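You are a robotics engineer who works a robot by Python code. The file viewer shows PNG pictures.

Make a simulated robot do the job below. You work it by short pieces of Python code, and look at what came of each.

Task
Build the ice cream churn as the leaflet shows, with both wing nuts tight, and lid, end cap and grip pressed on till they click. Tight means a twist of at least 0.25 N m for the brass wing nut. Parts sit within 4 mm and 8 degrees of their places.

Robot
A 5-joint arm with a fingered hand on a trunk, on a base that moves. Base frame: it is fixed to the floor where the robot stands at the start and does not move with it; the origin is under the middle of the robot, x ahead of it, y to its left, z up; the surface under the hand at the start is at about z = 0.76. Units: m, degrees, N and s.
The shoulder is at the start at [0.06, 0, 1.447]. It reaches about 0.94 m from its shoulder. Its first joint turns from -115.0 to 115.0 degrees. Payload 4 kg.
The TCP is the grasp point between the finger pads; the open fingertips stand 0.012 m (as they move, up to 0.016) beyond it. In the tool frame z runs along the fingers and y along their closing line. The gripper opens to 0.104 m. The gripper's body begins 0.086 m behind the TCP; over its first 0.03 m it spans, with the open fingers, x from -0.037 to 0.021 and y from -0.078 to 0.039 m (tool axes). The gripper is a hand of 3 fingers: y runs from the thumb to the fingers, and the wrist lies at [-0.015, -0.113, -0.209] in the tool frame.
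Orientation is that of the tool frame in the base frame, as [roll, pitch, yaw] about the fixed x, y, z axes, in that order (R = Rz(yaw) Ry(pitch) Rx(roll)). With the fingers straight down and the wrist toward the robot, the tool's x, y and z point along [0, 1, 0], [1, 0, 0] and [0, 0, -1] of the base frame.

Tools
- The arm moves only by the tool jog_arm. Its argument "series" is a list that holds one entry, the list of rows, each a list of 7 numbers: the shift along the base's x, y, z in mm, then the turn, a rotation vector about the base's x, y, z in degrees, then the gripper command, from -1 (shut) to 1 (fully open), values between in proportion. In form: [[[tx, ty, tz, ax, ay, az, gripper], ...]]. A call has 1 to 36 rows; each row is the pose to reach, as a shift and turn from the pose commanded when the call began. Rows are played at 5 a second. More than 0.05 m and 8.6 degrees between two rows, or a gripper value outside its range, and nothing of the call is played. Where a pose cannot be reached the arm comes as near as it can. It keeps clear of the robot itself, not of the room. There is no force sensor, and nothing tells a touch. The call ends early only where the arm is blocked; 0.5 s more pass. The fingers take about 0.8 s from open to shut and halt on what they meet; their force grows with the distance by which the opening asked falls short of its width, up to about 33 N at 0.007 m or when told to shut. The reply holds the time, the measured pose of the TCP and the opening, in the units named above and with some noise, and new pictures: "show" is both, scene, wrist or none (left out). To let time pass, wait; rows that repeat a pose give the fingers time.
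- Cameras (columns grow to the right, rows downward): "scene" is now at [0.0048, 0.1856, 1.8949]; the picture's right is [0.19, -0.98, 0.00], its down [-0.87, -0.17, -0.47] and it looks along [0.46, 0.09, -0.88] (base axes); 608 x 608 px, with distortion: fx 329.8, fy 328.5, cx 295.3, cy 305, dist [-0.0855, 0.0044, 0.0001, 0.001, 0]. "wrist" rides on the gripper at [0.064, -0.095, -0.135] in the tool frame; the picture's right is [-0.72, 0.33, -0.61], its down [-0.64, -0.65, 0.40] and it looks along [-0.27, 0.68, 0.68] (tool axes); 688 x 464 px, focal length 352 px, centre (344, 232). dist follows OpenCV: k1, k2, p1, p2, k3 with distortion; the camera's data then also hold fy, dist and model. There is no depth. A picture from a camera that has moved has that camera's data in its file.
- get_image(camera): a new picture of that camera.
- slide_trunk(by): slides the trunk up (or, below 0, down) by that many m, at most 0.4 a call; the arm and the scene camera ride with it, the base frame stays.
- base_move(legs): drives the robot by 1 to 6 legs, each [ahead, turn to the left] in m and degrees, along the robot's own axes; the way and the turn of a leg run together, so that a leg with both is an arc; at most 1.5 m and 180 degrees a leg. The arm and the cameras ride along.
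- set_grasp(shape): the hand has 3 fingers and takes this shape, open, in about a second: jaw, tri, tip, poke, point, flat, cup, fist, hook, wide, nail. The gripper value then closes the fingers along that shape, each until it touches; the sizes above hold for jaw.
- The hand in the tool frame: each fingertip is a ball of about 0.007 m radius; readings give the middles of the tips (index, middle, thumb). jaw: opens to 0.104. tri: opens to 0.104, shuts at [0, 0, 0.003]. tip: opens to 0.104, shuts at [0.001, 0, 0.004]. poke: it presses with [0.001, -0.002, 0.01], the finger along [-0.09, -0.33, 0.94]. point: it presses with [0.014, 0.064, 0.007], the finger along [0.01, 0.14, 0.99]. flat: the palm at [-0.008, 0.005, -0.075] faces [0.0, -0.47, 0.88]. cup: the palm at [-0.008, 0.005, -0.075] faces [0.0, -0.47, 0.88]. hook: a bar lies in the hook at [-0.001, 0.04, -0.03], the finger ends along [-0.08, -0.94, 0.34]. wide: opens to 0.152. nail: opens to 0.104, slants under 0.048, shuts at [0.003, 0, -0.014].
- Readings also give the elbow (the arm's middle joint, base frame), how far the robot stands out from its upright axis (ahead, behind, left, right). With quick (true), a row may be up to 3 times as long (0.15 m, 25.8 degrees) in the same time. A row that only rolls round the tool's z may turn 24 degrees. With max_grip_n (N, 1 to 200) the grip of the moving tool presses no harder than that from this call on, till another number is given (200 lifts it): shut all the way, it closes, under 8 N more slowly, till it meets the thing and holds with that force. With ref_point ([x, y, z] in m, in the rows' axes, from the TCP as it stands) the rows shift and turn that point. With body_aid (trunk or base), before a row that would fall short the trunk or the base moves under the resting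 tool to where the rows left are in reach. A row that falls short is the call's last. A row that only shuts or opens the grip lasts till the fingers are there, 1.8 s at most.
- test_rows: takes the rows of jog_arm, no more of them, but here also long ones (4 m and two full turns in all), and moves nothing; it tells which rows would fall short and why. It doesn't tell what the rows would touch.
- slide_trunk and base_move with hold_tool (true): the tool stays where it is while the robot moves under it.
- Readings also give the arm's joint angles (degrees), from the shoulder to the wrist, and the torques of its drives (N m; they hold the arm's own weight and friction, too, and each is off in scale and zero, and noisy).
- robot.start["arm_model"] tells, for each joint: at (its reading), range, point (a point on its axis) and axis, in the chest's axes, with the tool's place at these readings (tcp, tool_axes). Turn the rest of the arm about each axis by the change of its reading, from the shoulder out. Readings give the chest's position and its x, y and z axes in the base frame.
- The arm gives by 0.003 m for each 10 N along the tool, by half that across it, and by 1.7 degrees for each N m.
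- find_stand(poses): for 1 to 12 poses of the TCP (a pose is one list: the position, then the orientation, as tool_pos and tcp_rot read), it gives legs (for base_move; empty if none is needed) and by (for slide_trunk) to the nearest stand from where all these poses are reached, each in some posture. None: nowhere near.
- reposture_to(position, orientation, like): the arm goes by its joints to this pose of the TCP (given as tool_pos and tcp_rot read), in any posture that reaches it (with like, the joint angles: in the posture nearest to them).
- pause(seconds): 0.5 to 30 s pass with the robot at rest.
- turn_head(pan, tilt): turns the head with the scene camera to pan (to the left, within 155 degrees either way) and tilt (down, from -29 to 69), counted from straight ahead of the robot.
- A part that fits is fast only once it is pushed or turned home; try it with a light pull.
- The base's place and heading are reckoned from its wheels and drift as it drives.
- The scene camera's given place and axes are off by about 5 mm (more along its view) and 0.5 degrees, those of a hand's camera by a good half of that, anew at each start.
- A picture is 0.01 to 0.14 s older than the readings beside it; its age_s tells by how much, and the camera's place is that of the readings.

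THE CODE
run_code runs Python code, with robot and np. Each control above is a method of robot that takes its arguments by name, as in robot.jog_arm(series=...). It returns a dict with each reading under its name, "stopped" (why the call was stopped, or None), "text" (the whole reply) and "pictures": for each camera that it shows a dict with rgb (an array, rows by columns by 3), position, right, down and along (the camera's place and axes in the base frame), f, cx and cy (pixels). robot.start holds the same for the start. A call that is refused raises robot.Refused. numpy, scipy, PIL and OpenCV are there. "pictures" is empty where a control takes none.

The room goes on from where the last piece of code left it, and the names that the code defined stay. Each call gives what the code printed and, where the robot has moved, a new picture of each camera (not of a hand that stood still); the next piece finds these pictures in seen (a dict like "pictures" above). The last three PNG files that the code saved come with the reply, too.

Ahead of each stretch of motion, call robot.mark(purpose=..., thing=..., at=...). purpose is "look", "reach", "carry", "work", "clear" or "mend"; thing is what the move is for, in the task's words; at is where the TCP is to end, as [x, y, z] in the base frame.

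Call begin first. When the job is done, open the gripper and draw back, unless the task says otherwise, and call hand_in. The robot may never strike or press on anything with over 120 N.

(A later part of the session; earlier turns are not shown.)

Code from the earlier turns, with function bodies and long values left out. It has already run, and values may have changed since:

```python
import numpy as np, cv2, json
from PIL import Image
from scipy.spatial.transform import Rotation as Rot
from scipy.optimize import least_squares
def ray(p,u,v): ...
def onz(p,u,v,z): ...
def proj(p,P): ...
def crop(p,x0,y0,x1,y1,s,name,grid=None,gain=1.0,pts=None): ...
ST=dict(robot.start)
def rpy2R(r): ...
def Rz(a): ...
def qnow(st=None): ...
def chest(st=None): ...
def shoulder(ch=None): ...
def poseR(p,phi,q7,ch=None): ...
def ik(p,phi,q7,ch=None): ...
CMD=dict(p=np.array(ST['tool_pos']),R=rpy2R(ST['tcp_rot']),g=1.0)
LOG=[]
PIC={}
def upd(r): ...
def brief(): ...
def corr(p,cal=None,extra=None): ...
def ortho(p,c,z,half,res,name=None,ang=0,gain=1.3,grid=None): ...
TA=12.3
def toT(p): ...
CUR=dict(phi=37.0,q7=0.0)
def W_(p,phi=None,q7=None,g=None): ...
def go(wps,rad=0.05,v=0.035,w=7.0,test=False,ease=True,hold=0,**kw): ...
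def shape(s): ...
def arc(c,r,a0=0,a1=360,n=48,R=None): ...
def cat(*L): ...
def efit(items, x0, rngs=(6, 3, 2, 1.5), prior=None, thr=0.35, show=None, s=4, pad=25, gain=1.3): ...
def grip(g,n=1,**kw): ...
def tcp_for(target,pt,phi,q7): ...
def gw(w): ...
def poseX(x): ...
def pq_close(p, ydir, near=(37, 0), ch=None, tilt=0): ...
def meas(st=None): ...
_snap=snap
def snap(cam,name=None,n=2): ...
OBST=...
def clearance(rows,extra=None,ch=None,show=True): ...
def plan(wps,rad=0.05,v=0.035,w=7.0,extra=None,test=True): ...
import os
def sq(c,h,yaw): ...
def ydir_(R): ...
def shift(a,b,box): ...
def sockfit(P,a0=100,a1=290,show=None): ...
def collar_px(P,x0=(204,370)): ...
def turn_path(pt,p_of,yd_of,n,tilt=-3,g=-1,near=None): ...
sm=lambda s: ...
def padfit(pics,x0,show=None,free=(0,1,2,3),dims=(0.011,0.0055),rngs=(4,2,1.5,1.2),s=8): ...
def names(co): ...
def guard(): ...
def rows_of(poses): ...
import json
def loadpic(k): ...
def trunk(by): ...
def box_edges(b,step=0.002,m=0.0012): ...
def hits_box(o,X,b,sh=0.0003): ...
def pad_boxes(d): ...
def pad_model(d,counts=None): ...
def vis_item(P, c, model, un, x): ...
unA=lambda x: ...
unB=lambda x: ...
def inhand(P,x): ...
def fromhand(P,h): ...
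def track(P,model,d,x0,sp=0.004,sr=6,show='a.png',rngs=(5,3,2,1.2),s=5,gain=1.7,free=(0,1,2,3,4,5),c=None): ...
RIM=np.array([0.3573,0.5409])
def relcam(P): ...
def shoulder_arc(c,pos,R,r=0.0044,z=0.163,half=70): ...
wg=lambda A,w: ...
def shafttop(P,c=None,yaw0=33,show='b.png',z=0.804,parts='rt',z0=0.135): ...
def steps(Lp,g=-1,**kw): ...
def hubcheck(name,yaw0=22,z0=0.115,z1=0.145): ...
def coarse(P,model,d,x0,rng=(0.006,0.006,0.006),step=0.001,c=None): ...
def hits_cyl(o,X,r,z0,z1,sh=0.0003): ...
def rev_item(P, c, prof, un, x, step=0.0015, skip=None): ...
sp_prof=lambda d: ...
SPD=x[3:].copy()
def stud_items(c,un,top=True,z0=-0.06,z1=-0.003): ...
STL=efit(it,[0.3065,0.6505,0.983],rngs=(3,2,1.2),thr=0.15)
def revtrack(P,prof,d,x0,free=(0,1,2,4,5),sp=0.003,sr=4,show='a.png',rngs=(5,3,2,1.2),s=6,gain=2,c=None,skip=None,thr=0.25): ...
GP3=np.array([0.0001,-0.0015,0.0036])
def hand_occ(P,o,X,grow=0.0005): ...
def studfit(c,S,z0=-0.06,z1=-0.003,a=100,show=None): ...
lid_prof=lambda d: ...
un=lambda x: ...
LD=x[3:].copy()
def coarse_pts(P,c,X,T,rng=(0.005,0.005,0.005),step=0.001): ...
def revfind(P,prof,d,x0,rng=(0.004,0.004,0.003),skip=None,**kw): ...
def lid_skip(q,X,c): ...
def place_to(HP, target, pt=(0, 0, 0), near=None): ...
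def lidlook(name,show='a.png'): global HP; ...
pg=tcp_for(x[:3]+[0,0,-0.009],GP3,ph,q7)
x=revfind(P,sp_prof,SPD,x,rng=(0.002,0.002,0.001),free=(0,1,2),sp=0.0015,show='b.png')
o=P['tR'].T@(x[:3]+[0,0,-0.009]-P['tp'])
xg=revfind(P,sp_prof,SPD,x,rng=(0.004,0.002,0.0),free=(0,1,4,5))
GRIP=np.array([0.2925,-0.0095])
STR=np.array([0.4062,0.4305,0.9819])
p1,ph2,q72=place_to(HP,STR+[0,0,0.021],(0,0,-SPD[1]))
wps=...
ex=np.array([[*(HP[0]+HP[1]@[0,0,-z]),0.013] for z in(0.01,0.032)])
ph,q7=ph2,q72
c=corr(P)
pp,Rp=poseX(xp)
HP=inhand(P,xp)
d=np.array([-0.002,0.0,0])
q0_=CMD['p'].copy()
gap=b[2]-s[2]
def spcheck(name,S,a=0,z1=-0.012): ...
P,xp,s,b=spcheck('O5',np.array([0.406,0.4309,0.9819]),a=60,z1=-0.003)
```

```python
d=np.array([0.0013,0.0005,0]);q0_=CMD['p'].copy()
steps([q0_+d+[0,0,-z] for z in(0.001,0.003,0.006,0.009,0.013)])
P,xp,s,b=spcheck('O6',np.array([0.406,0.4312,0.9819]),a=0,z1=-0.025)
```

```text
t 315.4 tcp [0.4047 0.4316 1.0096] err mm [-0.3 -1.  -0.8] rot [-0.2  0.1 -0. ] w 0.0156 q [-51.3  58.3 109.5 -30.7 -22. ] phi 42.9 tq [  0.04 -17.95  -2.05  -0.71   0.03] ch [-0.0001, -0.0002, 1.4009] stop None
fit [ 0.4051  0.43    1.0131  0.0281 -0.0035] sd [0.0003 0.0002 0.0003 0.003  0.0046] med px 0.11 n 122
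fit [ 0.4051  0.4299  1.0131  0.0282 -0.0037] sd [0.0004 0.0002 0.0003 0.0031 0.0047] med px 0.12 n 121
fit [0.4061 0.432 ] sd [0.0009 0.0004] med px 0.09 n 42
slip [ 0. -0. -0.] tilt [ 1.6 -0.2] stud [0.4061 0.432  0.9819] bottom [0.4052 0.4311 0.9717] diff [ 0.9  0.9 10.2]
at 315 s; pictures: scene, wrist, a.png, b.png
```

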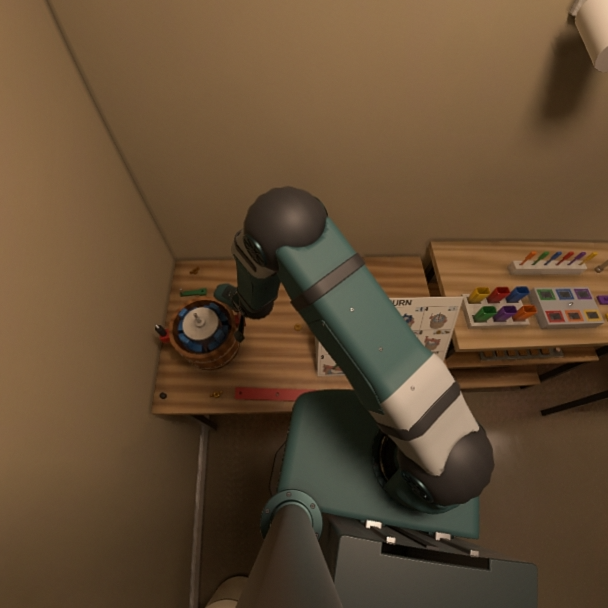

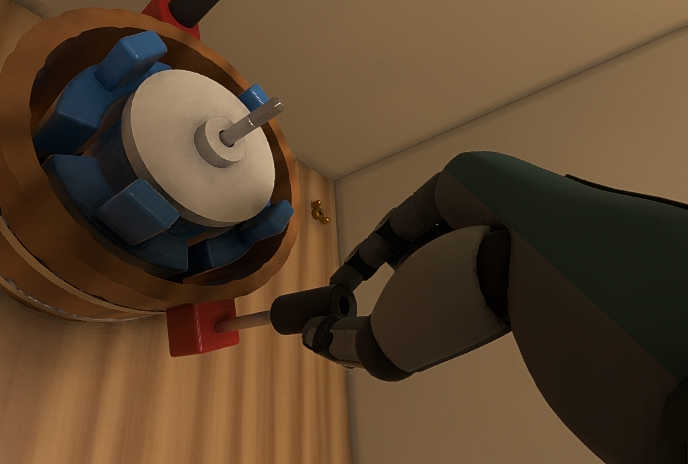

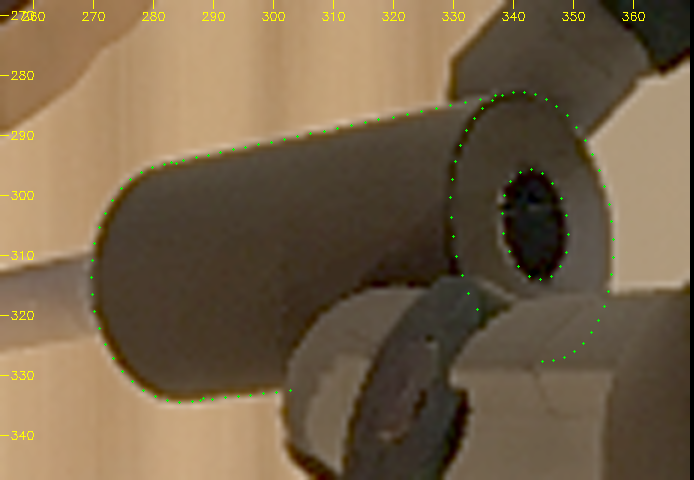

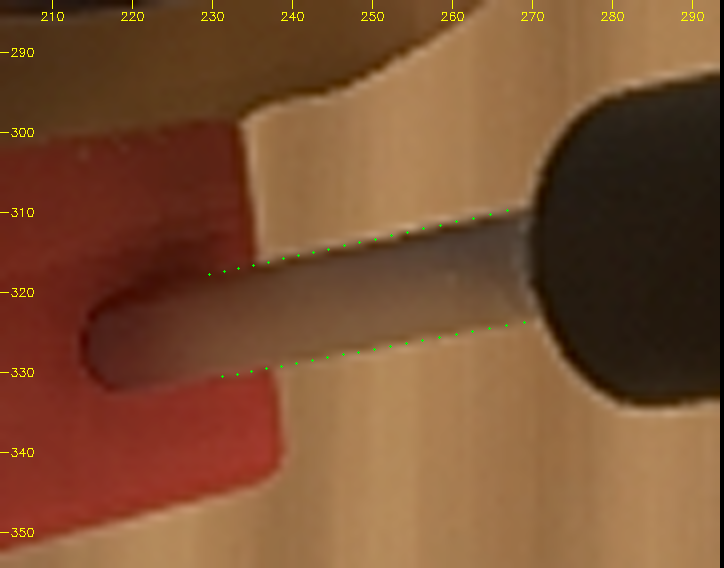

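```python
q0_=CMD['p'].copy();d=np.array([0.0005,0.001,0])
steps([q0_+d*min(1,(i+1)/2)+[0,0,-z] for i,z in enumerate((0.006,0.016,0.029,0.040))])
robot.mark(purpose='clear',thing='spacer',at=(CMD['p']+[0,0,0.06]).tolist())
grip(gw(0.038))
go([CMD['p']+[0,0,0.035],W_(CMD['p']+[-0.01,-0.012,0.07],40,-10)],v=0.03,rad=0.02)
P=snap('wrist','O7');c=corr(P)
x=revfind(P,sp_prof,SPD,np.r_[0.406,0.431,0.952],rng=(0.002,0.002,0.003),free=(0,1,2),sp=0.001)
crop(PIC['W0'],0,140,200,440,4,'b.png',grid=20,gain=1.5);crop(PIC['G2'],230,160,400,410,5,'c.png',grid=20,gain=1.5);
```

```text
t 316.7 tcp [0.4056 0.4337 0.9709] err mm [0.1 0.1 0.4] rot [-0.2  0.2 -0.1] w 0.0161 q [-51.3  64.8 105.  -32.6 -21.9] phi 42.8 tq [  0.66 -18.8   -1.85  -1.03  -0.04] ch [-0.0001, -0.0005, 1.4009] stop None
t 318.0 tcp [0.4059 0.434  0.9708] err mm [0.4 0.3 0.4] rot [-0.1  0.1 -0.1] w 0.0354 q [-51.3  64.8 105.  -32.7 -21.9] phi 42.9 tq [  0.19 -18.15  -1.36  -0.85  -0.01] ch [-0.0001, -0.0002, 1.4009] stop None
t 319.4 tcp [0.3961 0.4219 1.0407] err mm [0.6 0.2 0.3] rot [ 0.1 -0.  -0.1] w 0.0359 q [-50.5  52.3 113.1 -25.5  -9.9] phi 40.1 tq [ -0.2  -17.84  -1.8   -0.69  -0.01] ch [-0.0001, -0.0003, 1.4009] stop None
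fit [0.4054 0.4318 0.9522] sd [0.0004 0.0002 0.0006] med px 0.17 n 141
fit [0.4053 0.4318 0.9522] sd [0.0004 0.0002 0.0006] med px 0.17 n 141
at 319 s; pictures: scene, wrist, a.png, b.png, c.png
```

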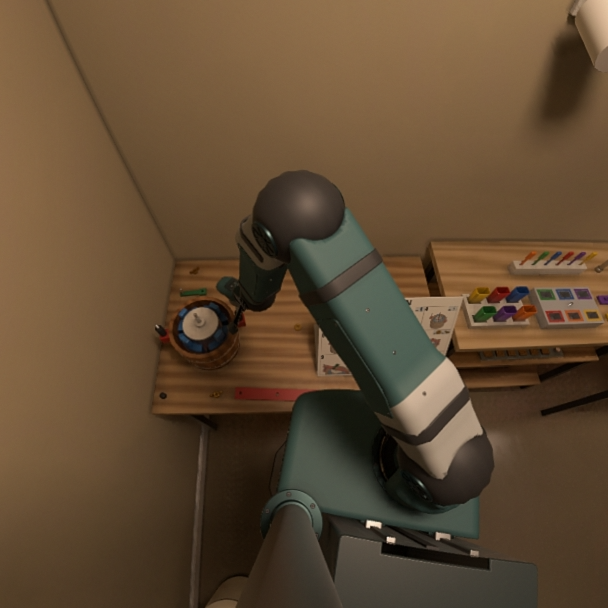

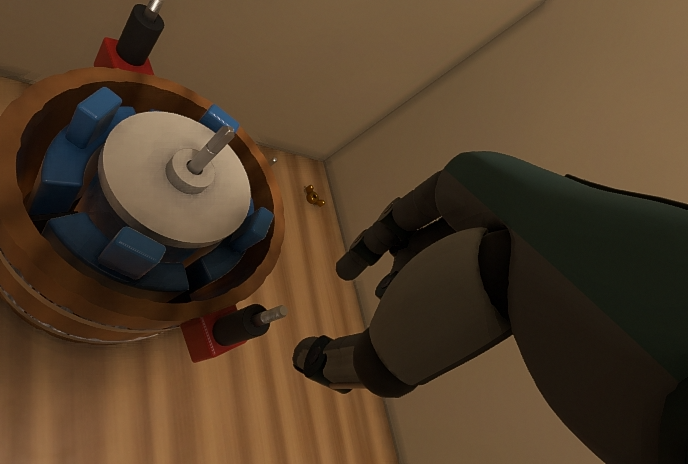

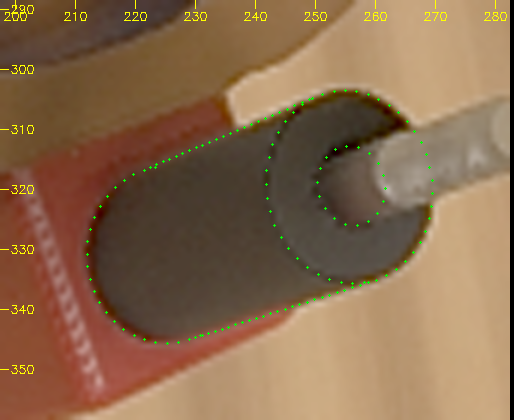

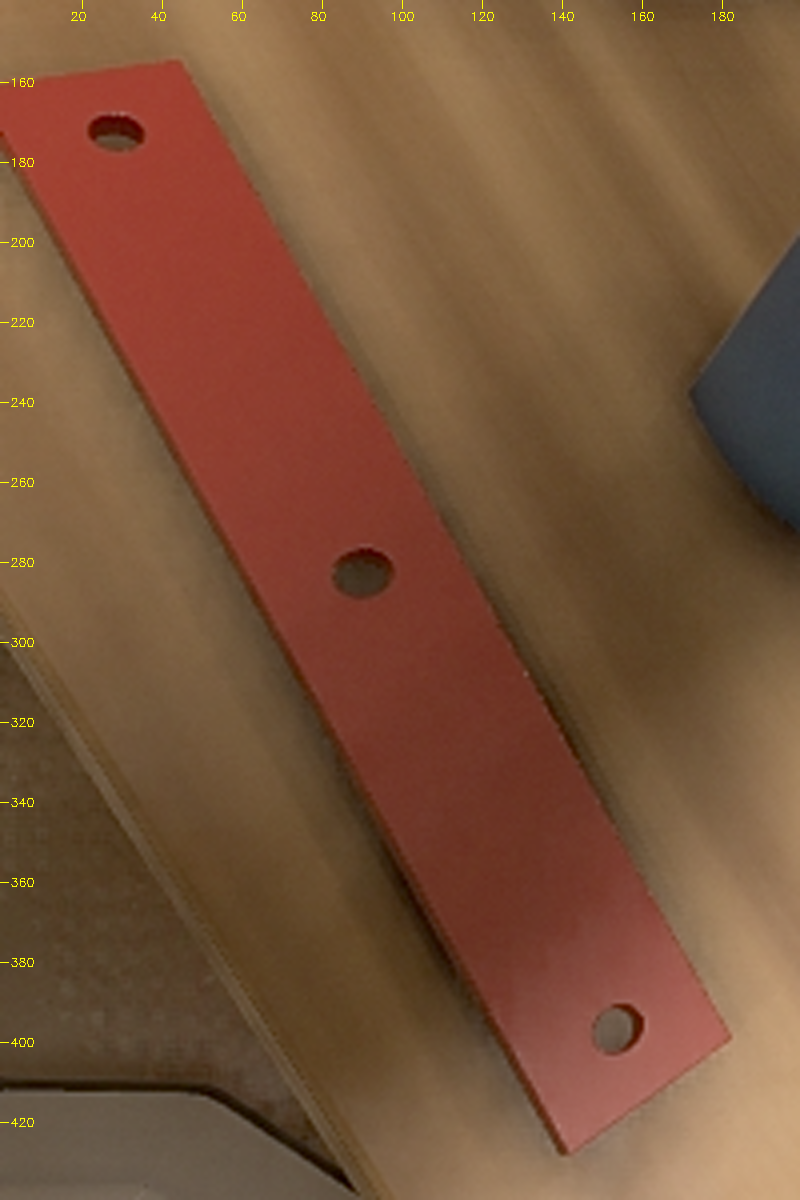

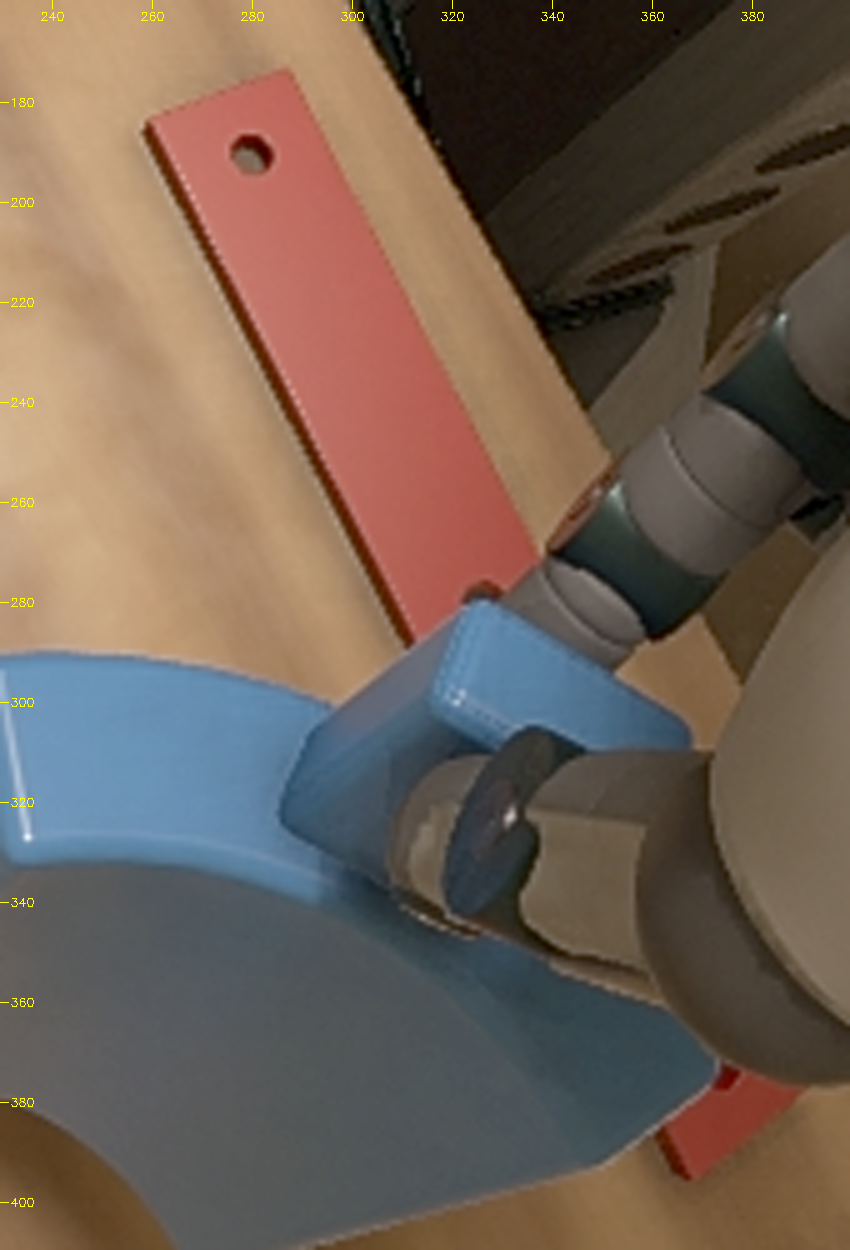

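```python
def bar_model(d):
    # half length, half width, thickness, hole offset, end hole R, middle hole R ; origin: middle of the top face
    b=(np.array([0,0,-d[2]/2]),(d[0],d[1],d[2]/2),np.eye(3));q,t=box_edges((np.zeros(3),(0.14,0.02,0.003),np.eye(3)),step=0.003)
    E=[(q*np.array(b[1])/[0.14,0.02,0.003]+b[0],t),arc([d[3],0,0],d[4],n=20),arc([-d[3],0,0],d[4],n=20),arc([0,0,0],d[5],n=20)]
    return cat(*E),[b]
BD=np.array([0.14,0.02,0.006,0.1205,0.0048,0.0057]);x=np.r_[0.226,0.28,0.766,-80.3,BD];un=lambda x:(*poseX(x[:4]),x[4:])
def masked(it,x,f):
    c,m=it;uv=proj(c,m(x)[0]);ok=~f(uv);return (c,lambda x:tuple(a[ok] for a in m(x)))
for k in range(3):
    it=[vis_item({},corr(PIC['W0']),bar_model,un,x),masked(vis_item({},corr(PIC['G2']),bar_model,un,x),x,lambda uv:uv[:,1]>268),masked(vis_item({},corr(PIC['G1']),bar_model,un,x),x,lambda uv:(uv[:,1]>298)&(uv[:,1]<398))]
    x=efit(it,x,rngs=(4,3,2) if k==0 else (1.5,1.2),show='a.png',s=3,pad=8,gain=1.5,prior=lambda x:[(x[2]-x[6]-0.76)/0.0005])
XB=np.r_[x[:4],0,0];BD=x[4:].copy()
for n in('O4','O5','O6','O7','N13'):
    c=corr(PIC[n]);print(n,end=' ');x=revtrack(PIC[n],lid_prof,LD,np.r_[RIM,0.941],free=(0,1),show=None,rngs=(3,2,1.2))
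```

```text
fit [  0.225    0.2786   0.7674 -80.2381   0.1387   0.019    0.0092   0.1215   0.005    0.0059] sd [0.     0.0001 0.0001 0.0158 0.0001 0.     0.0002 0.0001 0.0001 0.0002] med px 0.16 n 682
fit [  0.225    0.2786   0.7674 -80.2436   0.1386   0.019    0.0093   0.1214   0.005    0.0059] sd [0.     0.0001 0.0001 0.015  0.0001 0.     0.0002 0.0001 0.0001 0.0001] med px 0.13 n 681
fit [  0.225    0.2786   0.7674 -80.2442   0.1386   0.019    0.0093   0.1214   0.005    0.0059] sd [0.     0.0001 0.0001 0.015  0.0001 0.     0.0002 0.0001 0.0001 0.0001] med px 0.13 n 681
O4 fit [0.3569 0.541 ] sd [0. 0.] med px 0.14 n 319
fit [0.3569 0.541 ] sd [0. 0.] med px 0.14 n 319
O5 fit [0.3565 0.5421] sd [0. 0.] med px 0.19 n 321
fit [0.3565 0.5421] sd [0. 0.] med px 0.19 n 321
O6 fit [0.3566 0.542 ] sd [0. 0.] med px 0.15 n 313
fit [0.3566 0.542 ] sd [0. 0.] med px 0.15 n 312
O7 fit [0.357  0.5419] sd [0. 0.] med px 0.15 n 318
fit [0.357  0.5419] sd [0. 0.] med px 0.15 n 318
N13 fit [0.3566 0.5422] sd [0. 0.] med px 0.11 n 316
fit [0.3566 0.5422] sd [0. 0.] med px 0.11 n 317
at 319 s; pictures: a.png
```

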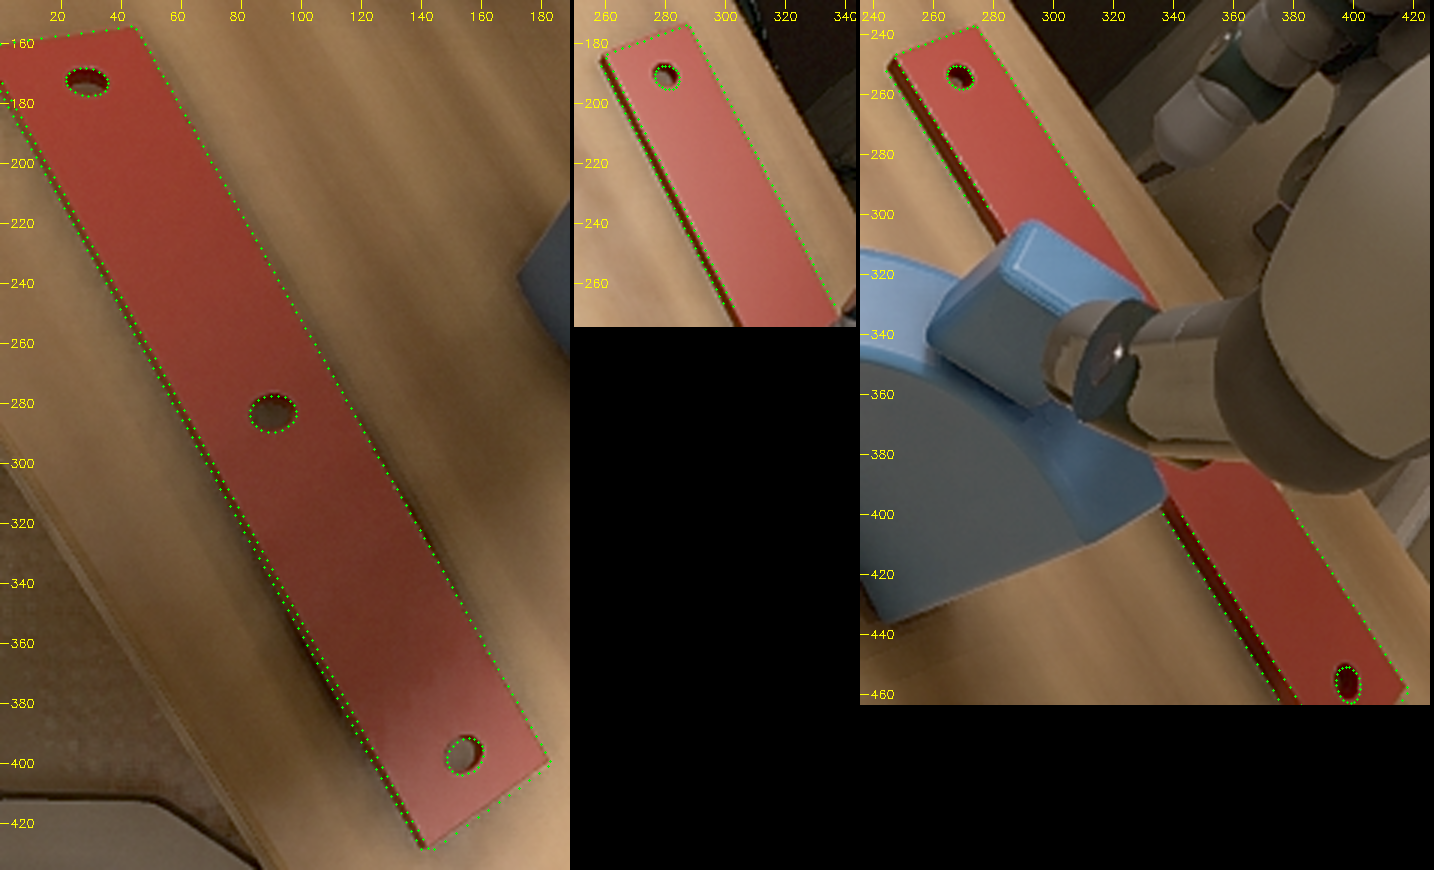

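```python
for n in('S1','S2','S3','S4','S5','S6','S7'):
    c=PIC[n];print(n,c['position'],np.round(c['along'],2))
ims=[ortho(corr(PIC[n]),(0,0.1),0.0,1.0,0.003,ang=TA,gain=2.0,grid=0.1) for n in('S1','S7')]
Image.fromarray(np.hstack(ims)).save('a.png')
crop(PIC['S7'],140,380,330,608,5,'b.png',grid=20,gain=2.2);
```

```text
S1 [0.0048 0.1856 1.8949] [ 0.46  0.09 -0.88]
S2 [0.0051 0.1861 1.8948] [ 0.46  0.09 -0.88]
S3 [0.005  0.1861 1.8948] [ 0.46  0.09 -0.88]
S4 [0.0046 0.1856 1.8949] [ 0.46  0.09 -0.88]
S5 [0.0048 0.1855 1.8949] [ 0.46  0.09 -0.88]
S6 [0.0049 0.1857 1.8949] [ 0.46  0.09 -0.88]
S7 [0.0048 0.1858 1.8478] [ 0.46  0.09 -0.88]
at 319 s; pictures: a.png, b.png
```

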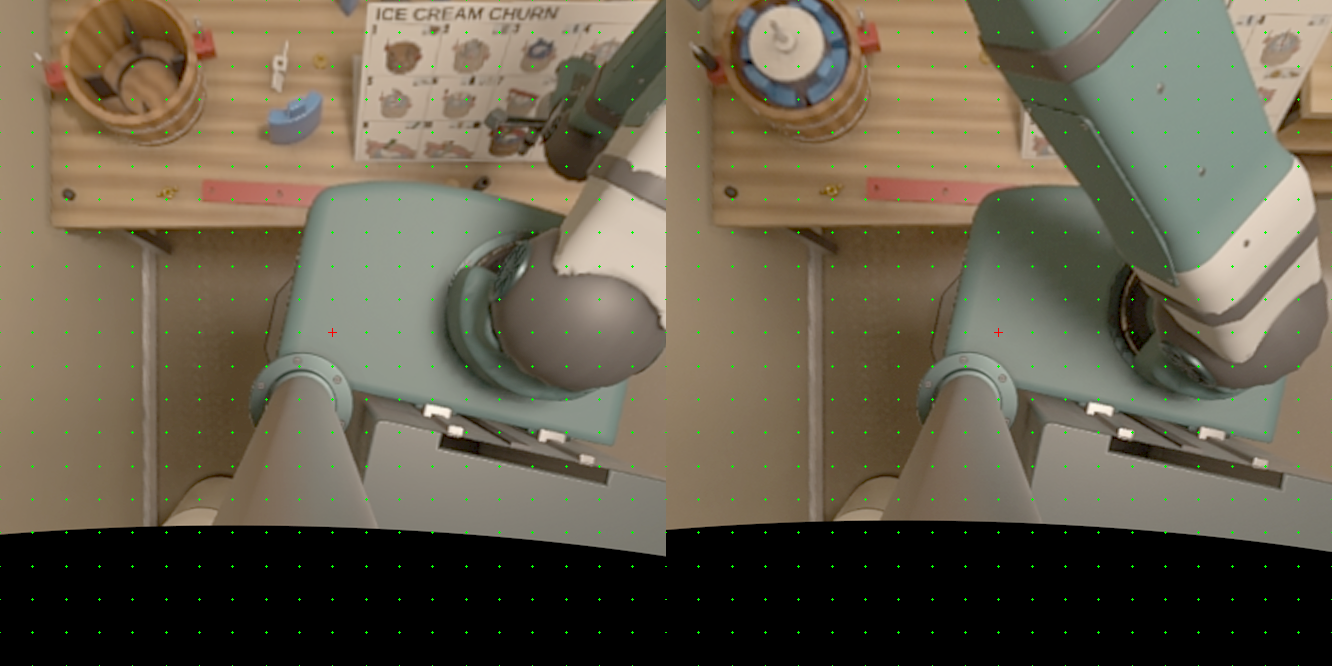

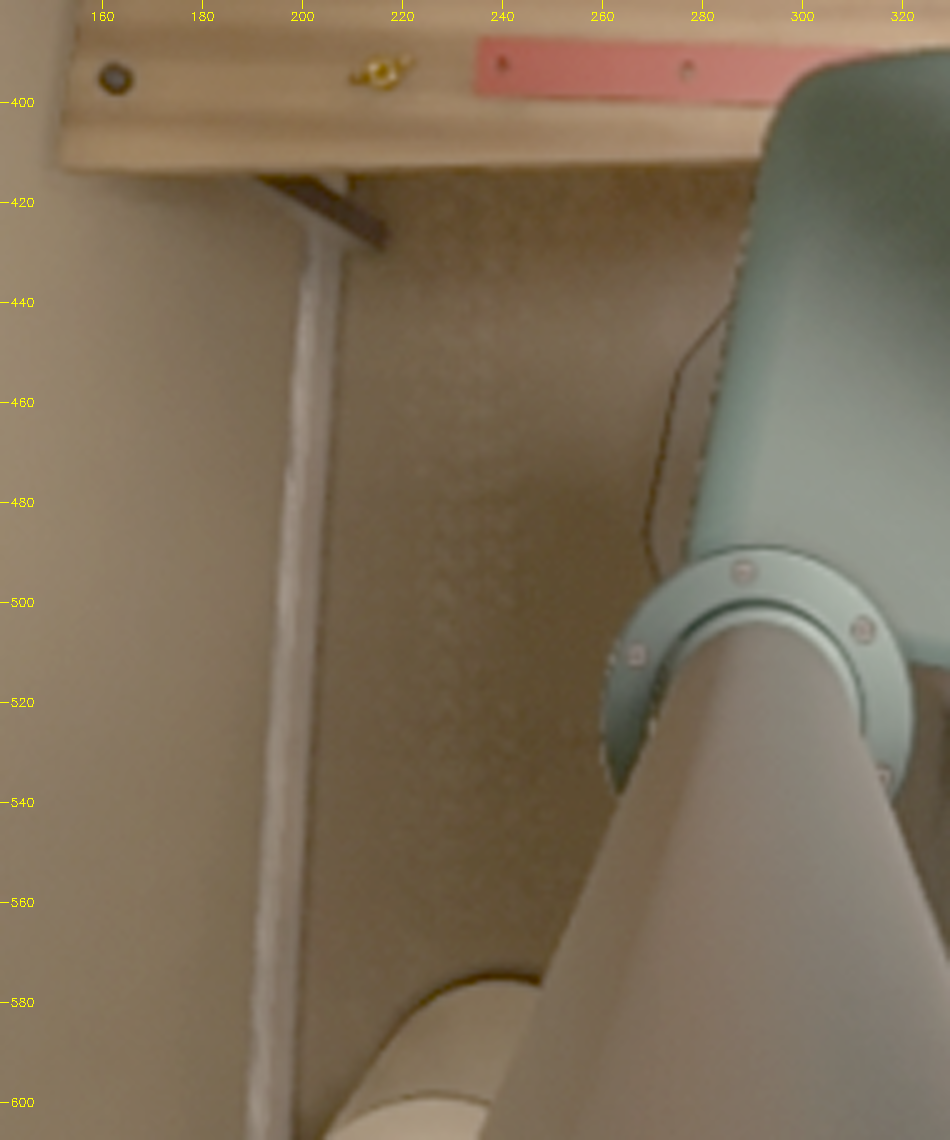

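```python
STR=np.array([0.4059,0.4315,0.9819]);SMID=(STL+STR)/2;SYAW=np.degrees(np.arctan2(*(STR-STL)[[1,0]]));print(SMID,SYAW,np.linalg.norm(STR-STL))
def drive(legs,x=(0,0,0)):
    x=np.array(x,float)
    for a,t in legs:
        h=np.radians(x[2]);w=np.radians(t);k=a if abs(w)<1e-6 else a*2*np.sin(w/2)/w;x[:2]+=k*np.array([np.cos(h+w/2),np.sin(h+w/2)]);x[2]+=t
    return x
def bar_mismatch(ch,XB,SMID,SYAW):
    pb=XB[:3]+[0,0,0.003];a=pq_close(pb,XB[3]+90,ch=ch,tilt=-1.5);Ra=poseR(pb,*a,ch)[0];Rb=poseR(np.r_[SMID[:2],0.97],*a,ch)[0]
    return a,ydir_(Rb)-90-SYAW,np.hypot(*(pb-shoulder(ch))[:2])
for t1,a2,t2 in[(93,0.06,0),(100,0.06,0),(100,0.065,-5),(100,0.07,-5),(105,0.065,-5),(105,0.07,-5)]:
    x=drive([[0,t1],[a2,t2]]);ch=(np.r_[x[:2],1.401],x[2]);xb=drive([[0.2,-48]],x);print(t1,a2,t2,x,bar_mismatch(ch,XB,SMID,SYAW),'B',xb,toT(xb[:2]),shoulder((np.r_[xb[:2],1.4],xb[2])))
```

```text
[0.3563 0.5415 0.9819] -65.71199237983551 0.24127970483376887
93 0.06 0 [-0.0031  0.0599 93.    ] (array([41.1015, 23.9901]), np.float64(3.1636755769181306), np.float64(0.28049039855663355)) B [ 0.0665  0.2412 45.    ] [0.1163 0.2215] [0.1089 0.2836 1.4   ]
100 0.06 0 [ -0.0104   0.0591 100.    ] (array([40.8262, 22.7338]), np.float64(3.243002210069733), np.float64(0.29351059488766906)) B [ 0.0366  0.2475 52.    ] [0.0885 0.2341] [0.0735 0.2948 1.4   ]
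100 0.065 -5 [-0.0085  0.0644 95.    ] (array([40.7281, 22.266 ]), np.float64(3.7172781883480894), np.float64(0.28425532437559603)) B [ 0.0547  0.248  47.    ] [0.1063 0.2307] [0.0957 0.2919 1.4   ]
100 0.07 -5 [-0.0091  0.0694 95.    ] (array([40.5071, 21.1693]), np.float64(4.2164768083033835), np.float64(0.28214730722380066)) B [ 0.0541  0.253  47.    ] [0.1067 0.2357] [0.095  0.2969 1.4   ]
105 0.065 -5 [ -0.0141   0.0634 100.    ] (array([40.5695, 21.4853]), np.float64(3.699260261838276), np.float64(0.29423914229127557)) B [ 0.0329  0.2519 52.    ] [0.0858 0.2391] [0.0699 0.2992 1.4   ]
105 0.07 -5 [ -0.0151   0.0683 100.    ] (array([40.3586, 20.3952]), np.float64(4.1722011219962525), np.float64(0.2926056722996349)) B [ 0.0318  0.2568 52.    ] [0.0858 0.2441] [0.0688 0.304  1.4   ]
at 319 s; pictures: none, as the robot has not moved
```

```python
a,b=corr(PIC['S6']),corr(PIC['S7'])
fs=[f[:-5] for f in sorted(os.listdir('pics')) if f.endswith('scene.json')]
low=[k for k in fs if abs(json.load(open('pics/%s.json'%k))['position'][2]-1.72)<0.01];print(low[-3:]);L_=loadpic(low[-1]);cl=corr(L_)
Image.fromarray(np.vstack([crop(p,300,490,608,608,4,None,grid=20,gain=1.5) for p in(a,cl)])).save('a.png')
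crop(PIC['G1'],330,0,688,240,3,'b.png',grid=20,gain=1.8);
```

```text
['464_scene', '470_scene', '472_scene']
at 319 s; pictures: a.png, b.png
```

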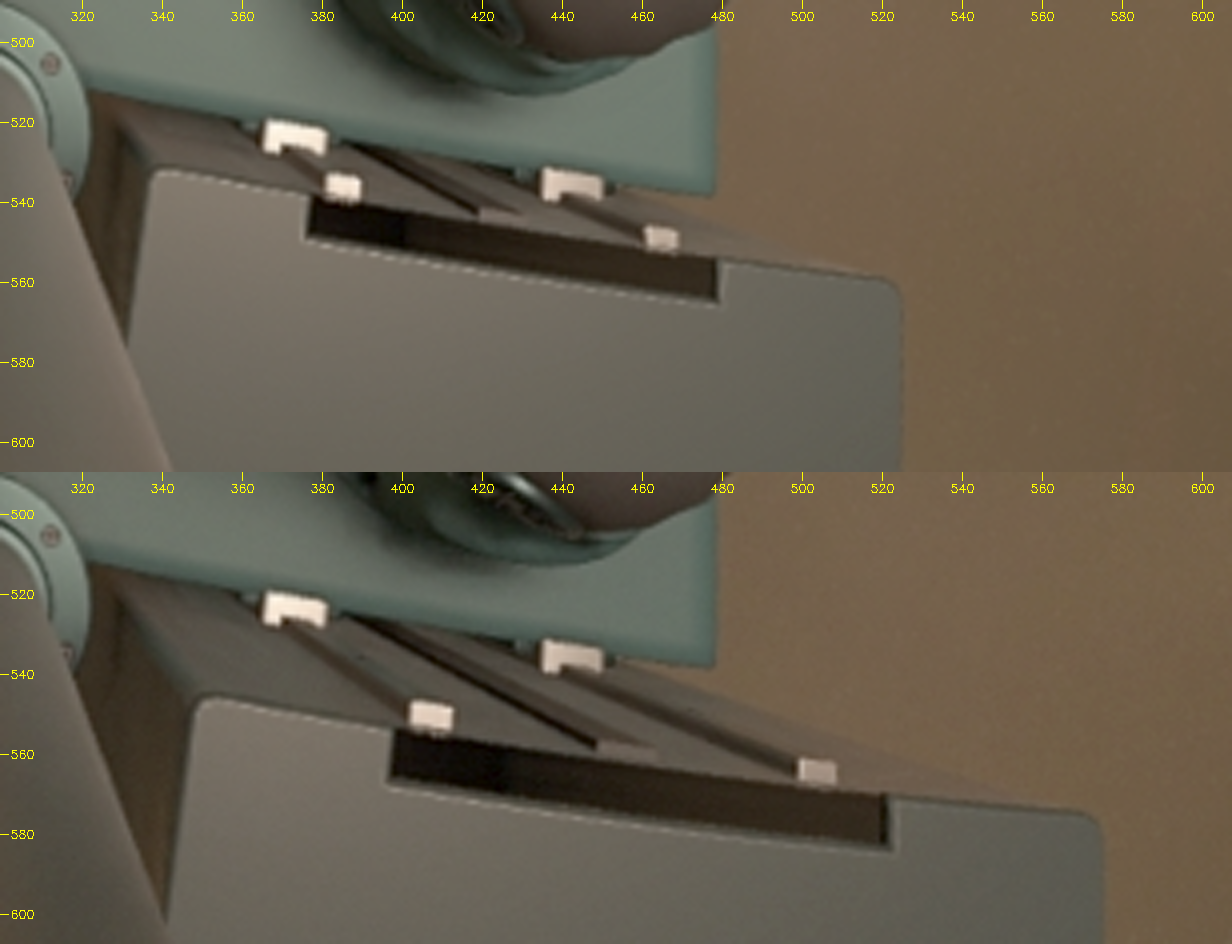

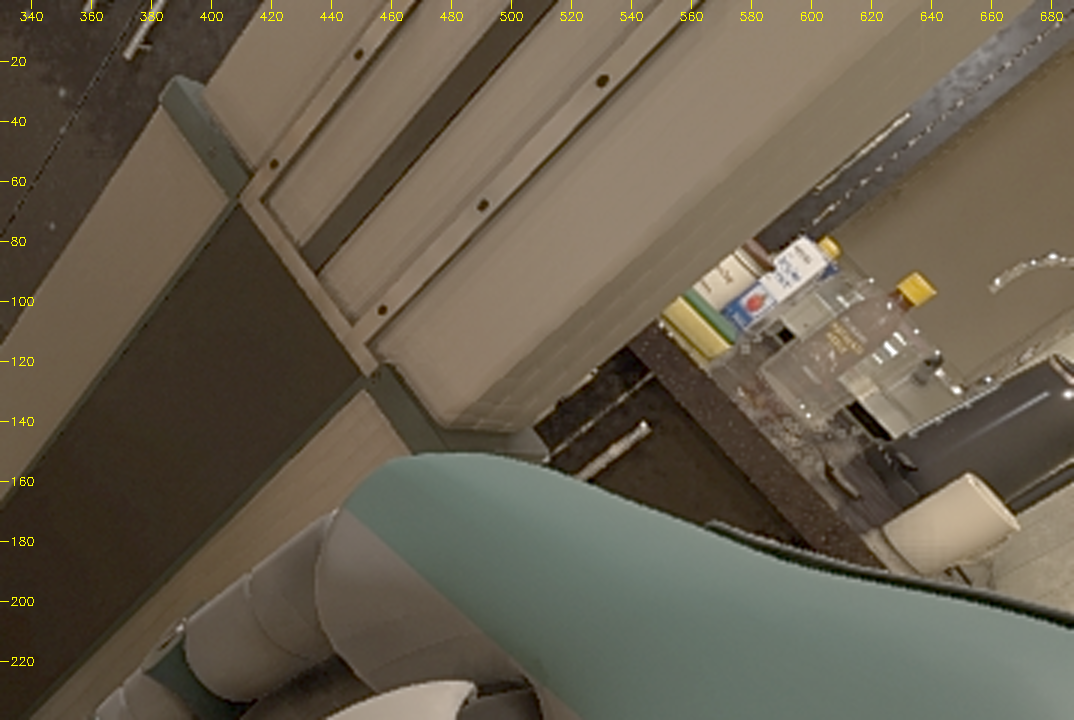

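```python
for z in(1.3,1.4,1.45,1.5): print(z,onz(a,337,533,z),onz(a,525,562,z))
g=corr(PIC['G1'])
for u,v in[(389,26),(511,146),(458,122),(414,57)]:
    o,r=ray(g,u,v);print([np.round(o+r*(x-o[0])/r[0],3) for x in(-0.07,)])
legs=[[0,110],[0.166,0]];x=drive(legs);ch=(np.r_[x[:2],1.401],x[2]);print(x,toT(x[:2]))
pb=XB[:3]+[0,0,0.003];a_=pq_close(pb,XB[3]+90,ch=ch,tilt=-1.5);Ra=poseR(pb,*a_,ch)[0];print(a_,Ra.T@[0,0,-1],ik(pb,*a_,ch))
for dd in(0.09,0.10,0.11):
    x2=drive([[dd,0]],x);ch2=(np.r_[x2[:2],1.401],x2[2]);pt=np.r_[SMID[:2],0.97];print(dd,toT(x2[:2]),ydir_(poseR(pt,*a_,ch2)[0])-90-SYAW,ik(pt,*a_,ch2))
ph_=np.array([0.225,0.2786,0.87]);q7h=least_squares(lambda q:ydir_(poseR(ph_,0,q[0])[0])-9.8,[45]).x[0];print(q7h,ik(ph_,0,q7h))
wps=[W_(np.array([0.27,0.32,1.0]),20,20,gw(0.06)),W_(ph_,0,q7h)];rows=plan(wps,rad=0.06,v=0.04,w=8)
```

```text
1.3 [-0.0696  0.0999  1.3   ] [-0.0693 -0.2012  1.3   ]
1.4 [-0.057   0.1141  1.4   ] [-0.0567 -0.1364  1.4   ]
1.45 [-0.0506  0.1211  1.45  ] [-0.0504 -0.104   1.45  ]
1.5 [-0.0443  0.1282  1.5   ] [-0.0441 -0.0716  1.5   ]
[array([-0.07 , -0.155,  0.904])]
[array([-0.07 ,  0.148,  0.941])]
[array([-0.07 ,  0.065,  0.902])]
[array([-0.07 , -0.074,  0.907])]
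[ -0.0568   0.156  110.    ] [-0.0222  0.1645]
[38.4975 -0.214 ] [ 0.0022 -0.0262  0.9997] [100.4202  99.9507 108.7677 -67.2159  -0.214 ]
0.09 [-0.0343  0.2537] 2.0194067819386206 [ 83.8686  62.928  109.04   -30.4655  -0.214 ]
0.1 [-0.0356  0.2636] 0.9310653895927032 [ 84.957   62.8766 109.2818 -30.6559  -0.214 ]
0.11 [-0.037   0.2735] -0.16153356917028816 [ 86.0496  62.8335 109.4868 -30.8178  -0.214 ]
43.342167074990165 [-53.1312  73.4081 112.3461  -5.7542  43.3422]
{'stud R': (44, 0, 0)}
10 rows; every row is in reach
at 319 s; pictures: scene, wrist
```

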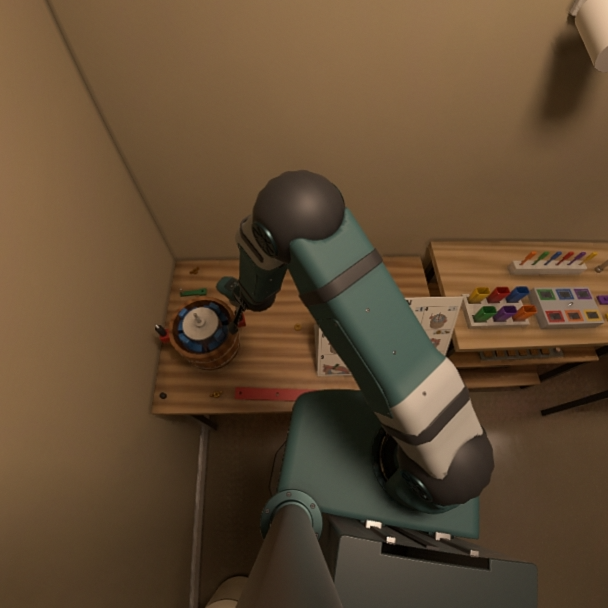

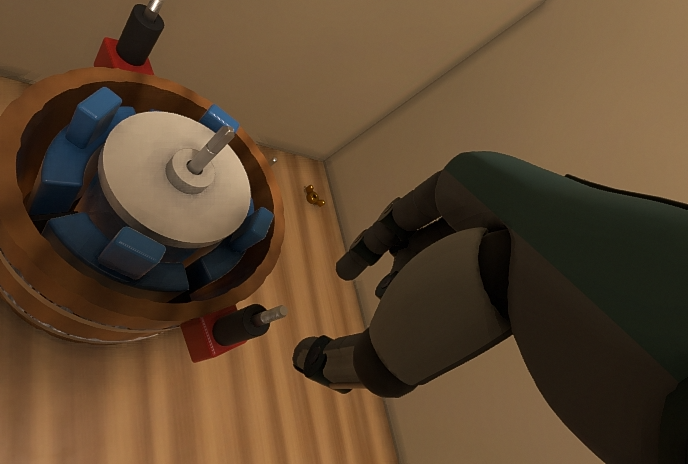

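```python
robot.mark(purpose='reach',thing='bar',at=[0.225,0.2786,0.771])
shape('jaw')
go(wps,rad=0.06,v=0.04,w=8)
P=snap('wrist','Q1');x=track(P,bar_model,BD,XB,free=(0,1,2,3),sp=0.002,sr=1,s=2,gain=1.4,rngs=(4,2,1.2));XBq=x.copy()
```

```text
jaw 0.0996 [[0.0053, 0.0573, 0.0031], [-0.0117, 0.0531, 0.0049], [0.0, -0.0591, 0.0015]]
t 322.8 tcp [0.225  0.2774 0.8699] err mm [ 0.  -1.2 -0.1] rot [-0.2  0.1 -0.3] w 0.0604 q [-53.   73.4 112.5  -5.7  43.6] phi -0.2 tq [  0.29 -16.22   0.88  -0.26  -0.02] ch [-0.0, -0.0003, 1.4009] stop None
fit [  0.2255   0.2782   0.7667 -80.1877] sd [0.0001 0.0001 0.0004 0.04  ] med px 0.21 n 198
fit [  0.2255   0.2782   0.7667 -80.1879] sd [0.0001 0.0001 0.0004 0.0401] med px 0.21 n 198
at 323 s; pictures: scene, wrist, a.png
```

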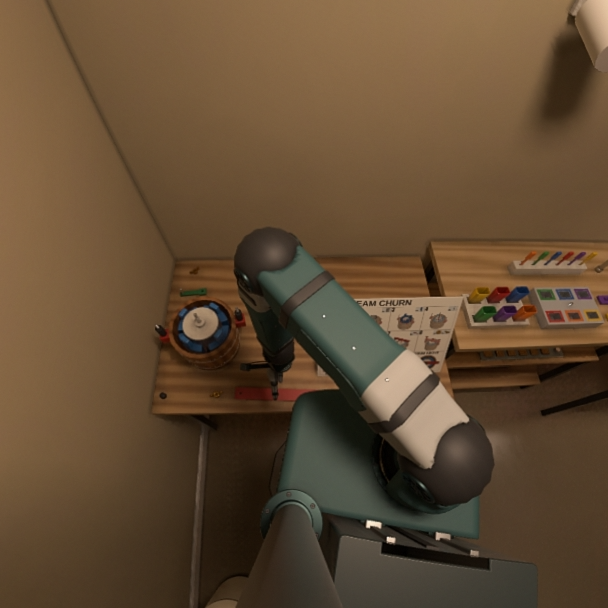

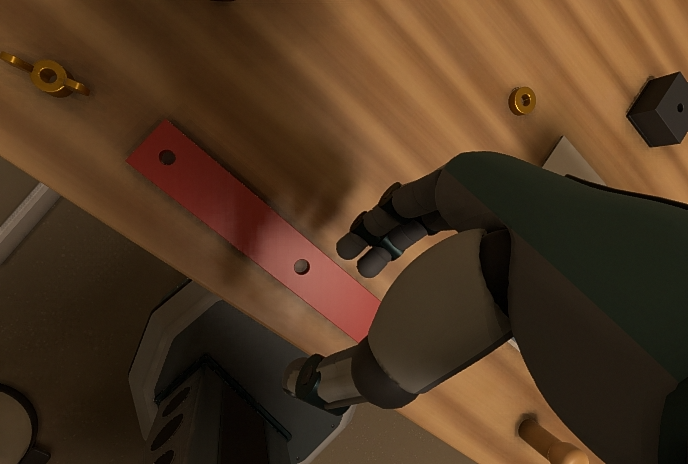

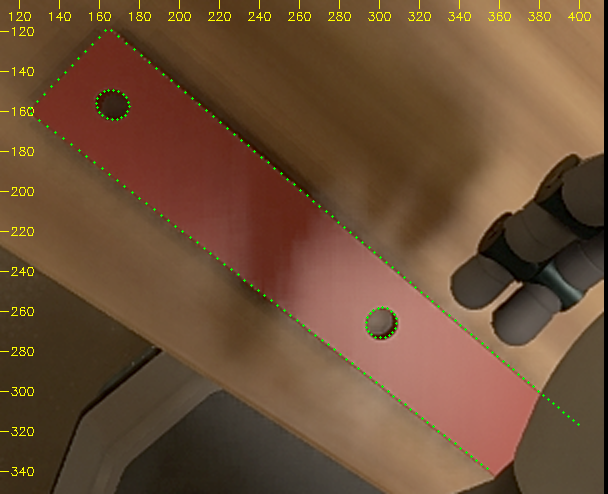

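```python
r=robot.base_move(legs=[[0,111],[0.166,0]],hold_tool=True);upd(r);print(r['text'])
```

```text
clock: 342.3
tool_pos: [0.2348, 0.2684, 0.8703]
tcp_rot: [-142.8, 0.0, 97.5]
width: 0.0604
shape: jaw
fingertips: [[0.0059, 0.0371, 0.0038], [-0.0109, 0.0366, 0.0042], [0.0002, -0.0375, 0.0029]]
joint angles: [101.6, 73.4, 0.0, 110.4, 0.0, -3.6, -0.3]
joint torques: [0.28, -16.01, 0.27, 0.24, 0.07, -0.04, 0.01]
elbow: [0.2621, 0.2552, 1.4636]
trunk travel left (down, up): [-0.913, 0.077]
robot x, y, heading: [-0.0487, 0.1556, 108.7]
stands out: [0.286, 0.286, 0.326, 0.416]
chest position: [-0.0545, 0.1565, 1.4007]
chest axes: [[-0.3231, 0.9464, -0.0005], [-0.9464, -0.3231, 0.0001], [-0.0001, 0.0005, 1.0]]
head pan, tilt: [10.8, 62.0]
at 342 s; pictures: scene, wrist
```

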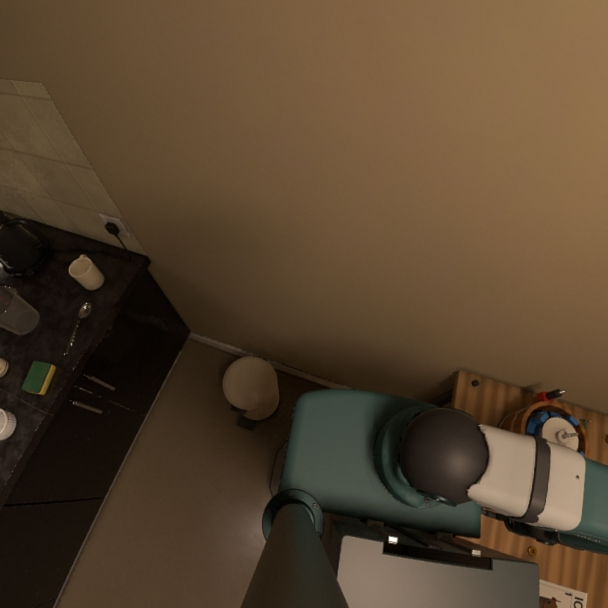

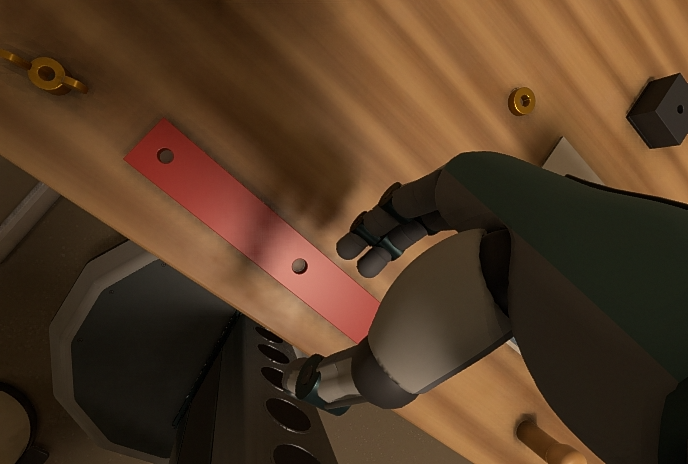

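```python
DR=dict(R=np.eye(3),t=np.zeros(3));RAW={}
def tomap(r):
    r=dict(r);Rd,td=DR['R'],DR['t']
    for k in('tool_pos','chest position','elbow'):
        if k in r: r[k]=np.round(Rd@np.array(r[k])+td,5).tolist()
    if 'tcp_rot' in r: r['tcp_rot']=Rot.from_matrix(Rd@rpy2R(r['tcp_rot'])).as_euler('xyz',degrees=True).tolist()
    if 'chest axes' in r: r['chest axes']=(np.array(r['chest axes'])@Rd.T).tolist()
    return r
def upd(r):
    r={k:v for k,v in r.items() if k!='pictures'};RAW.update({k:v for k,v in r.items() if k!='text'});LOG.append(r);ST.update({k:v for k,v in tomap(r).items() if k!='text'})
def cam_tomap(p):
    p=dict(p);p['position']=DR['R']@np.array(p['position'])+DR['t']
    for k in('right','down','along'): p[k]=DR['R']@np.array(p[k])
    return p
_snap_raw=_snap
def _snap(cam,name=None,n=1):
    p=cam_tomap(_snap_raw(cam,None,n))
    if name: PIC[name]=p
    return p
def rows_of(poses):
    guard();Rd=DR['R']
    return [[*map(float,np.round(Rd.T@(p-CMD['p'])*1e3,2)),*map(float,np.round(Rd.T@Rot.from_matrix(R@CMD['R'].T).as_rotvec(degrees=True),3)),float(np.clip(g,-1,1))] for p,R,g in poses]
def reanchor(seen_xy,true_xy,dyaw):
    # what is now measured at seen_xy is truly at true_xy, and turned by dyaw
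    R=Rz(dyaw);t=np.r_[true_xy[:2],0]-R@np.r_[seen_xy[:2],0];DR['R']=R@DR['R'];DR['t']=R@DR['t']+t;ST.update(tomap(RAW));CMD['p']=R@CMD['p']+t;CMD['R']=R@CMD['R']
def resync():
    q=qnow();CUR['phi'],CUR['q7']=180-q[1:4].sum(),q[4];CMD['p']=meas()[0];CMD['R']=poseR(CMD['p'],CUR['phi'],CUR['q7'])[0];brief()
RAW.update({k:v for k,v in r.items() if k not in('pictures','text')})
P=snap('wrist','Q2');h=inhand(PIC['Q1'],XBq);x=track(P,bar_model,BD,fromhand(P,h)*[1,1,1,1,0,0],free=(0,1,2,3),sp=0.003,sr=1,s=2,gain=1.4,rngs=(5,3,1.2))
reanchor(x,XBq,XBq[3]-x[3]);resync();print(chest(),toT(chest()[0][:2]),DR)
P=snap('wrist','Q2');x=track(P,bar_model,BD,XBq,free=(0,1,2,3),sp=0.003,sr=1,s=2,gain=1.4,rngs=(3,1.2))
S=snap('scene','S8');c=corr(S);crop(S,440,350,608,608,4,'b.png',grid=20,gain=1.5,pts=proj(c,[STL,np.r_[RIM,0.99],[0.474,0.259,0.765],[0.15,0.655,0.775]]));
```

```text
fit [  0.2346   0.2702   0.766  -82.3813] sd [0.0001 0.0001 0.0004 0.0416] med px 0.28 n 198
fit [  0.2346   0.2702   0.7661 -82.3774] sd [0.0001 0.0001 0.0004 0.0405] med px 0.28 n 199
t 342.3 tcp [0.2262 0.2763 0.8702] err mm [0. 0. 0.] rot [-0.   0.  -0.1] w 0.0604 q [101.6  73.4 110.4  -3.6  -0.3] phi -0.2 tq [  0.28 -16.01   0.24  -0.04   0.01] ch [-0.05905, 0.15358, 1.4007] stop None
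(array([-0.059 ,  0.1536,  1.4007]), np.float64(111.0392639654535)) [-0.025   0.1626] {'R': array([[ 0.9993, -0.0382,  0.    ],
       [ 0.0382,  0.9993,  0.    ],
       [ 0.    ,  0.    ,  1.    ]]), 't': array([ 0.0014, -0.0007,  0.    ])}
fit [  0.2255   0.2782   0.766  -80.1904] sd [0.0001 0.0001 0.0004 0.0405] med px 0.28 n 199
fit [  0.2255   0.2782   0.766  -80.1909] sd [0.0001 0.0001 0.0004 0.0406] med px 0.28 n 199
at 342 s; pictures: a.png, b.png
```

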